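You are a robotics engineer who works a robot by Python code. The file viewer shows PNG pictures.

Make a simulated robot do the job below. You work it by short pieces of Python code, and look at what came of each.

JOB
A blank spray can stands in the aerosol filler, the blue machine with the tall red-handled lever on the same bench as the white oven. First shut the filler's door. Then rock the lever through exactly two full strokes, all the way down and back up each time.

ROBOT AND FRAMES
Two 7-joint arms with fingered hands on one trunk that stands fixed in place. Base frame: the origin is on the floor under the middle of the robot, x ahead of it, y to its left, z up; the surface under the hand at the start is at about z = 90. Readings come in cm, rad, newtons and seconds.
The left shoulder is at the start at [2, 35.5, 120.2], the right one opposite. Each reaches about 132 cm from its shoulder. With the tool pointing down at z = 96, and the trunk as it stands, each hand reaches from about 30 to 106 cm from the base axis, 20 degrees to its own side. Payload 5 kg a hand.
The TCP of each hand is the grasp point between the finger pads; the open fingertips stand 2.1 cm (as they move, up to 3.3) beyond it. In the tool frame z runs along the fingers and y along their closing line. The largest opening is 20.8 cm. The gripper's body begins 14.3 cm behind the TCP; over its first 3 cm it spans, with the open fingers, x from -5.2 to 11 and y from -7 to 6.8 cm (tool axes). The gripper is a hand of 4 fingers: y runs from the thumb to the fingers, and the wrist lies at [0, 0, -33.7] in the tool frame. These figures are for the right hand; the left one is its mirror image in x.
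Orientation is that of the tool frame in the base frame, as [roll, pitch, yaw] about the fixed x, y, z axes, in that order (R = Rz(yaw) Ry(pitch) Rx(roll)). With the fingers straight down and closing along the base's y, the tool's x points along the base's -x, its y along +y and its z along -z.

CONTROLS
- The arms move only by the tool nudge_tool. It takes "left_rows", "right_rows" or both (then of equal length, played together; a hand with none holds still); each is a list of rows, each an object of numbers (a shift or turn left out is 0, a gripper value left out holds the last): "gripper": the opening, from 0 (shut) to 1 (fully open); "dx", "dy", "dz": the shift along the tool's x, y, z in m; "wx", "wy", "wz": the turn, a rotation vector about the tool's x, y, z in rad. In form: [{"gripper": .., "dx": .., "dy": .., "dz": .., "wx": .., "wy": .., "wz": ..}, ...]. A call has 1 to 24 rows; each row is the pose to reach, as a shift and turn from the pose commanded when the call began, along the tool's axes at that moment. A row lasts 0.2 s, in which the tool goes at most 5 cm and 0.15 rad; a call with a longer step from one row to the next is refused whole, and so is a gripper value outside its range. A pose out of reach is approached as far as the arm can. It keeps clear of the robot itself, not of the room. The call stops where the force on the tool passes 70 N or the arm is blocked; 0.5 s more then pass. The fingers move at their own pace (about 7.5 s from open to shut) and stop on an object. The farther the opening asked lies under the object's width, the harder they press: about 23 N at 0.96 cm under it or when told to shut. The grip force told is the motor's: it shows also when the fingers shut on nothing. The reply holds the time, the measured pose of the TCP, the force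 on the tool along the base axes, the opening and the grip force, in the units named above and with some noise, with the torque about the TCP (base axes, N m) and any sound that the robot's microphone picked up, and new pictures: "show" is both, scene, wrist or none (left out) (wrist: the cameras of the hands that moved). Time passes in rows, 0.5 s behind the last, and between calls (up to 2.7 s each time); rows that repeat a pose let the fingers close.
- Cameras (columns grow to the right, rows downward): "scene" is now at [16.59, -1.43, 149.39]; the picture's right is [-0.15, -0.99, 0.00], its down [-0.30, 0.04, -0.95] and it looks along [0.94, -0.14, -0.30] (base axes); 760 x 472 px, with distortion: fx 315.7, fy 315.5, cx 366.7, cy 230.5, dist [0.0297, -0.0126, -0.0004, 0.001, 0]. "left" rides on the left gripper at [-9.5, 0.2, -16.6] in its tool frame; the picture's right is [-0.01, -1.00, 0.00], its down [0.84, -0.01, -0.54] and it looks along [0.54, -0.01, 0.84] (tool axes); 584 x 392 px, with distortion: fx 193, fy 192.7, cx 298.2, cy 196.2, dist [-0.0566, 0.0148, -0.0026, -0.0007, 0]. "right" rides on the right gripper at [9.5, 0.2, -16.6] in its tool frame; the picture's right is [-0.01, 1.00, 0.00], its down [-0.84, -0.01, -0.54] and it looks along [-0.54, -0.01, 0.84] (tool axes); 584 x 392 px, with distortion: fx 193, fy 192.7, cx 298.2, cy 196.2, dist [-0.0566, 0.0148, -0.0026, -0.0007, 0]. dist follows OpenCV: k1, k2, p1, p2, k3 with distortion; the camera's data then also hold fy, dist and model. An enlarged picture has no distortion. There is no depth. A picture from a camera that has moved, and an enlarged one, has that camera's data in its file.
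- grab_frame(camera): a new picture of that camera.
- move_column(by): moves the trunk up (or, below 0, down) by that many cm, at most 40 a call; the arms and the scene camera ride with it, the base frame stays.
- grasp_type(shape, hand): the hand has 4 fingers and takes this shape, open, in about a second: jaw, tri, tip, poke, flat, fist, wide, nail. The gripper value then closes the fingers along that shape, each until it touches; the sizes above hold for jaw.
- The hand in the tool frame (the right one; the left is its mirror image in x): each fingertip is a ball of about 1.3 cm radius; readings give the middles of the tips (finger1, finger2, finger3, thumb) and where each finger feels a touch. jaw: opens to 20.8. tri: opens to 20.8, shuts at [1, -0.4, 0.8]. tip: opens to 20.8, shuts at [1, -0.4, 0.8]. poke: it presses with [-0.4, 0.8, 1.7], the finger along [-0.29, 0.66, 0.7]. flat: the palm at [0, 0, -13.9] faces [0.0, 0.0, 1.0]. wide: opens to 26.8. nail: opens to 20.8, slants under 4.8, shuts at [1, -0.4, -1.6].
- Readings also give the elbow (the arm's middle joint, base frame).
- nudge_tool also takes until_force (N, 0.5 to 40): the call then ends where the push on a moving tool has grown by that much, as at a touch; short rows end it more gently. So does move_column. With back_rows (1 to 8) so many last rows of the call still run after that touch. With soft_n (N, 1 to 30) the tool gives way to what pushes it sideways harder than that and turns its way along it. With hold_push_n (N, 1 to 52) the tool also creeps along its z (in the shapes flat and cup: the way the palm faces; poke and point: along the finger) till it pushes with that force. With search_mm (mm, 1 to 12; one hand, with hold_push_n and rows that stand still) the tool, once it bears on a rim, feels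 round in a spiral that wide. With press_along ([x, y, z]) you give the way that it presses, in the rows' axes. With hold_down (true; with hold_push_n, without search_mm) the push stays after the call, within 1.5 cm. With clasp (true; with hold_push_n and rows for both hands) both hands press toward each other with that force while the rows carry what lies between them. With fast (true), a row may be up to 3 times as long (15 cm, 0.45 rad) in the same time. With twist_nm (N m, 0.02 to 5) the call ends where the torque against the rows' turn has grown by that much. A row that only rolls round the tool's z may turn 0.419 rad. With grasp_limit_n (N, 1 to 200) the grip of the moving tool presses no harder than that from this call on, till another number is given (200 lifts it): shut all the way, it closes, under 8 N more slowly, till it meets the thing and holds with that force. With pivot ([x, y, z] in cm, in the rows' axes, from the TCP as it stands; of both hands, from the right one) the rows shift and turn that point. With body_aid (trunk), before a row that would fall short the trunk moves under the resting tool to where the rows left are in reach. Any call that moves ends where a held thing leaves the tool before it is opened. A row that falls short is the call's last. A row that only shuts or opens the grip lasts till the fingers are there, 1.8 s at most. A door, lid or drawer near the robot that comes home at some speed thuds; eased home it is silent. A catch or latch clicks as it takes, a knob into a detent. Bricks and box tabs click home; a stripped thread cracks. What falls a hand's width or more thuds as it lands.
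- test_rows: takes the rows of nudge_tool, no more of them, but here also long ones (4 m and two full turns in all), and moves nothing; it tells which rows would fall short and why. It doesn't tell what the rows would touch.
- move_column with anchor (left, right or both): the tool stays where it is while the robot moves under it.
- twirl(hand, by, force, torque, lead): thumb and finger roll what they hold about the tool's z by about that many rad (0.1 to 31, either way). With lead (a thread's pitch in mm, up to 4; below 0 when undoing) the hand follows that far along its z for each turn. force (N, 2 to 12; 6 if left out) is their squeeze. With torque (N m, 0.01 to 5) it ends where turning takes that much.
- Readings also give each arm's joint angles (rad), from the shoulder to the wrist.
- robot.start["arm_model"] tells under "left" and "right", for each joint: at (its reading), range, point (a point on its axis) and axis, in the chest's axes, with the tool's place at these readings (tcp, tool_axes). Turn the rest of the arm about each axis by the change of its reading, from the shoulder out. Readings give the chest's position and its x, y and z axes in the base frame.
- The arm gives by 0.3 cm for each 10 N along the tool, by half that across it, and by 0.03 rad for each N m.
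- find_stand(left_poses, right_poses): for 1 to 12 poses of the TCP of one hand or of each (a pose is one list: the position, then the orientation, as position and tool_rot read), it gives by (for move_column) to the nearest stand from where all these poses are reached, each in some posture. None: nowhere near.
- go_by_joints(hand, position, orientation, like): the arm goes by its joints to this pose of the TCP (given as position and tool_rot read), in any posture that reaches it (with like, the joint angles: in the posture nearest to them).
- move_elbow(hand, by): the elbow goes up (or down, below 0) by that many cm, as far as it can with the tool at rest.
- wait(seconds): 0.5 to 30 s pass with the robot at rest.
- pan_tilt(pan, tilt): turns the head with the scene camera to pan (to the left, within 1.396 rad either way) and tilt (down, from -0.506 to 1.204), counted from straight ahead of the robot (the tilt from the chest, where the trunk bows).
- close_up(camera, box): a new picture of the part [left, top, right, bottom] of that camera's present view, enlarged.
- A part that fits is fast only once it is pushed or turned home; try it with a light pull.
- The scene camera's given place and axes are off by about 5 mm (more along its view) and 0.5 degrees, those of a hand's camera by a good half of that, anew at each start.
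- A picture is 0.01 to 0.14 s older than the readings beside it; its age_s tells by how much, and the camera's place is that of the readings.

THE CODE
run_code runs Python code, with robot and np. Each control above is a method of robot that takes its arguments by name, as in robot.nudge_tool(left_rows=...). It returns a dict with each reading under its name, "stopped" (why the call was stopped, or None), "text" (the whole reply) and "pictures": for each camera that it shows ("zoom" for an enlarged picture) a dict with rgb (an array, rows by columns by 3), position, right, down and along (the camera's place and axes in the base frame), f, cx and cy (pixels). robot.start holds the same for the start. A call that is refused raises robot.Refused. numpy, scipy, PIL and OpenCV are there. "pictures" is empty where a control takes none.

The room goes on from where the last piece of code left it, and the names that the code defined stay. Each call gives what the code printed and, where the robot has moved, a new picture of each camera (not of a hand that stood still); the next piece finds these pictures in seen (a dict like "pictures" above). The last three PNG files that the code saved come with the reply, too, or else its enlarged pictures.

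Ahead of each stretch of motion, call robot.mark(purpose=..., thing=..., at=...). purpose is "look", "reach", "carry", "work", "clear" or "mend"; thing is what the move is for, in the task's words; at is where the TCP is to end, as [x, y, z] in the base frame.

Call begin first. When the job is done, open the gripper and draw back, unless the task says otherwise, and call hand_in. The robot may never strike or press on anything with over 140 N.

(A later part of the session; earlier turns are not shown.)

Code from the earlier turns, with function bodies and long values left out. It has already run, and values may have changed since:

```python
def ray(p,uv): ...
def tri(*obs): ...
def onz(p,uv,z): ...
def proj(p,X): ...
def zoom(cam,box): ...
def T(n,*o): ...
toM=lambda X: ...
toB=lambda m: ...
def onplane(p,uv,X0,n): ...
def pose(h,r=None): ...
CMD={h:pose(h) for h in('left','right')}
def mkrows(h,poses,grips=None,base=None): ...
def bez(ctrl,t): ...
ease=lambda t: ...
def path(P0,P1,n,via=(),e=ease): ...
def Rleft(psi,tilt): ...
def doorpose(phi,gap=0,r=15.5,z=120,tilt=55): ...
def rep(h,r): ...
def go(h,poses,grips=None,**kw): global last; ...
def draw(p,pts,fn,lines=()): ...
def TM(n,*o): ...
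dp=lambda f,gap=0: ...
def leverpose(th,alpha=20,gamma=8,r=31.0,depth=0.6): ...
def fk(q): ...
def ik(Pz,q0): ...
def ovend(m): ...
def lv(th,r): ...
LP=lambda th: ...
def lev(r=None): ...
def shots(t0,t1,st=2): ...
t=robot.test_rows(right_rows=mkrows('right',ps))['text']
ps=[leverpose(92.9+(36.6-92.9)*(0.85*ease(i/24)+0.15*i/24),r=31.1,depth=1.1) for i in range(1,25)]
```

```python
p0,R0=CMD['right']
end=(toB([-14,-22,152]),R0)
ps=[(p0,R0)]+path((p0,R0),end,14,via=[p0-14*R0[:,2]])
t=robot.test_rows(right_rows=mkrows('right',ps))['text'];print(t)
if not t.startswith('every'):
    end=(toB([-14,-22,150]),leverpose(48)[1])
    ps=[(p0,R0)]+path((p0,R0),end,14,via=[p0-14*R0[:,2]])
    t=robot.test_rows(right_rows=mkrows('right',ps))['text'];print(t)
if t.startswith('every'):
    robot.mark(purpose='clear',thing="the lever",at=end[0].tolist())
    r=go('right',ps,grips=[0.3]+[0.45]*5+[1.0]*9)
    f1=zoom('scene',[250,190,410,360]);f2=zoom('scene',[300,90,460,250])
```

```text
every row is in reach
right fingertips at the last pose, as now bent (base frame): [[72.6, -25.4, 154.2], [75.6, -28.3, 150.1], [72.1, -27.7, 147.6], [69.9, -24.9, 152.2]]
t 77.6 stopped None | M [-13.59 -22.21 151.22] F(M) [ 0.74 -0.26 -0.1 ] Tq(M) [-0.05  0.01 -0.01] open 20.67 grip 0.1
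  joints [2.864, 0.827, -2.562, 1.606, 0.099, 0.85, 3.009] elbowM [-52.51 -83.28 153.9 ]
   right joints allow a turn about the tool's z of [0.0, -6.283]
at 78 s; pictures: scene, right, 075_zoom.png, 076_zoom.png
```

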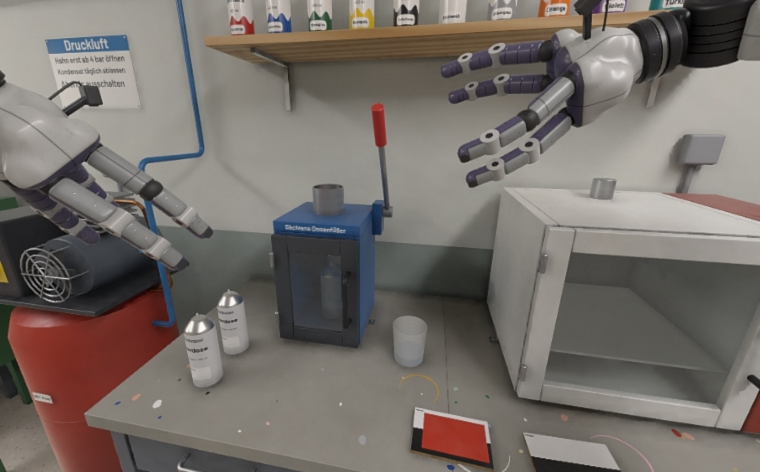

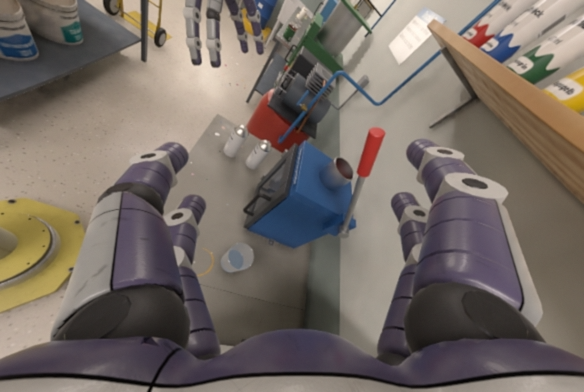

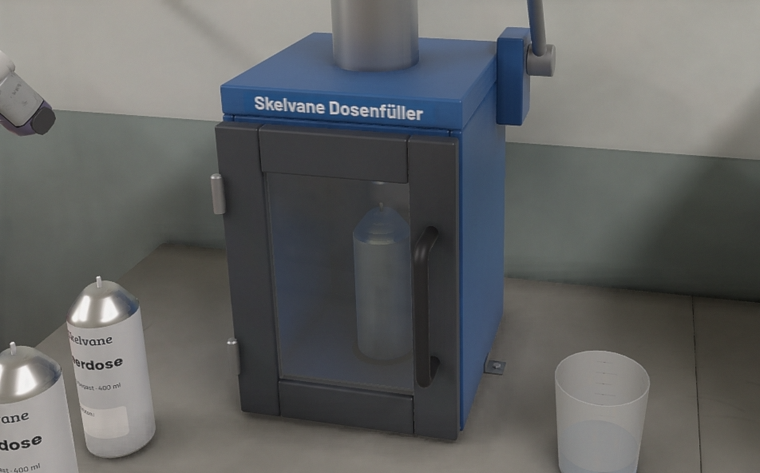

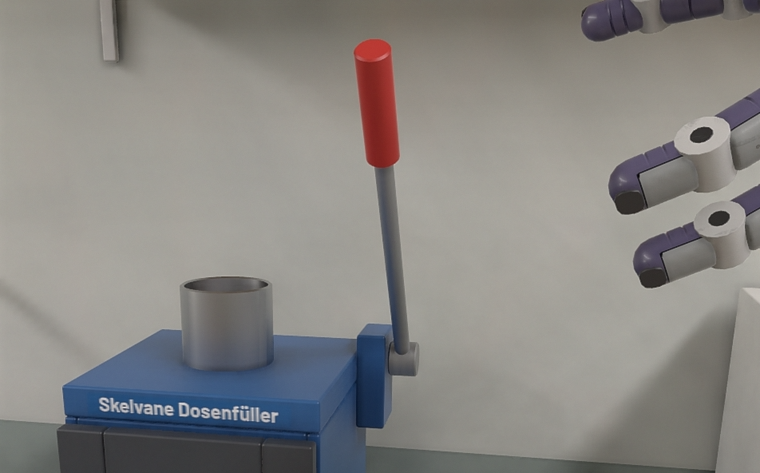

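Request:
hand_in()

```text
Handed in.
```

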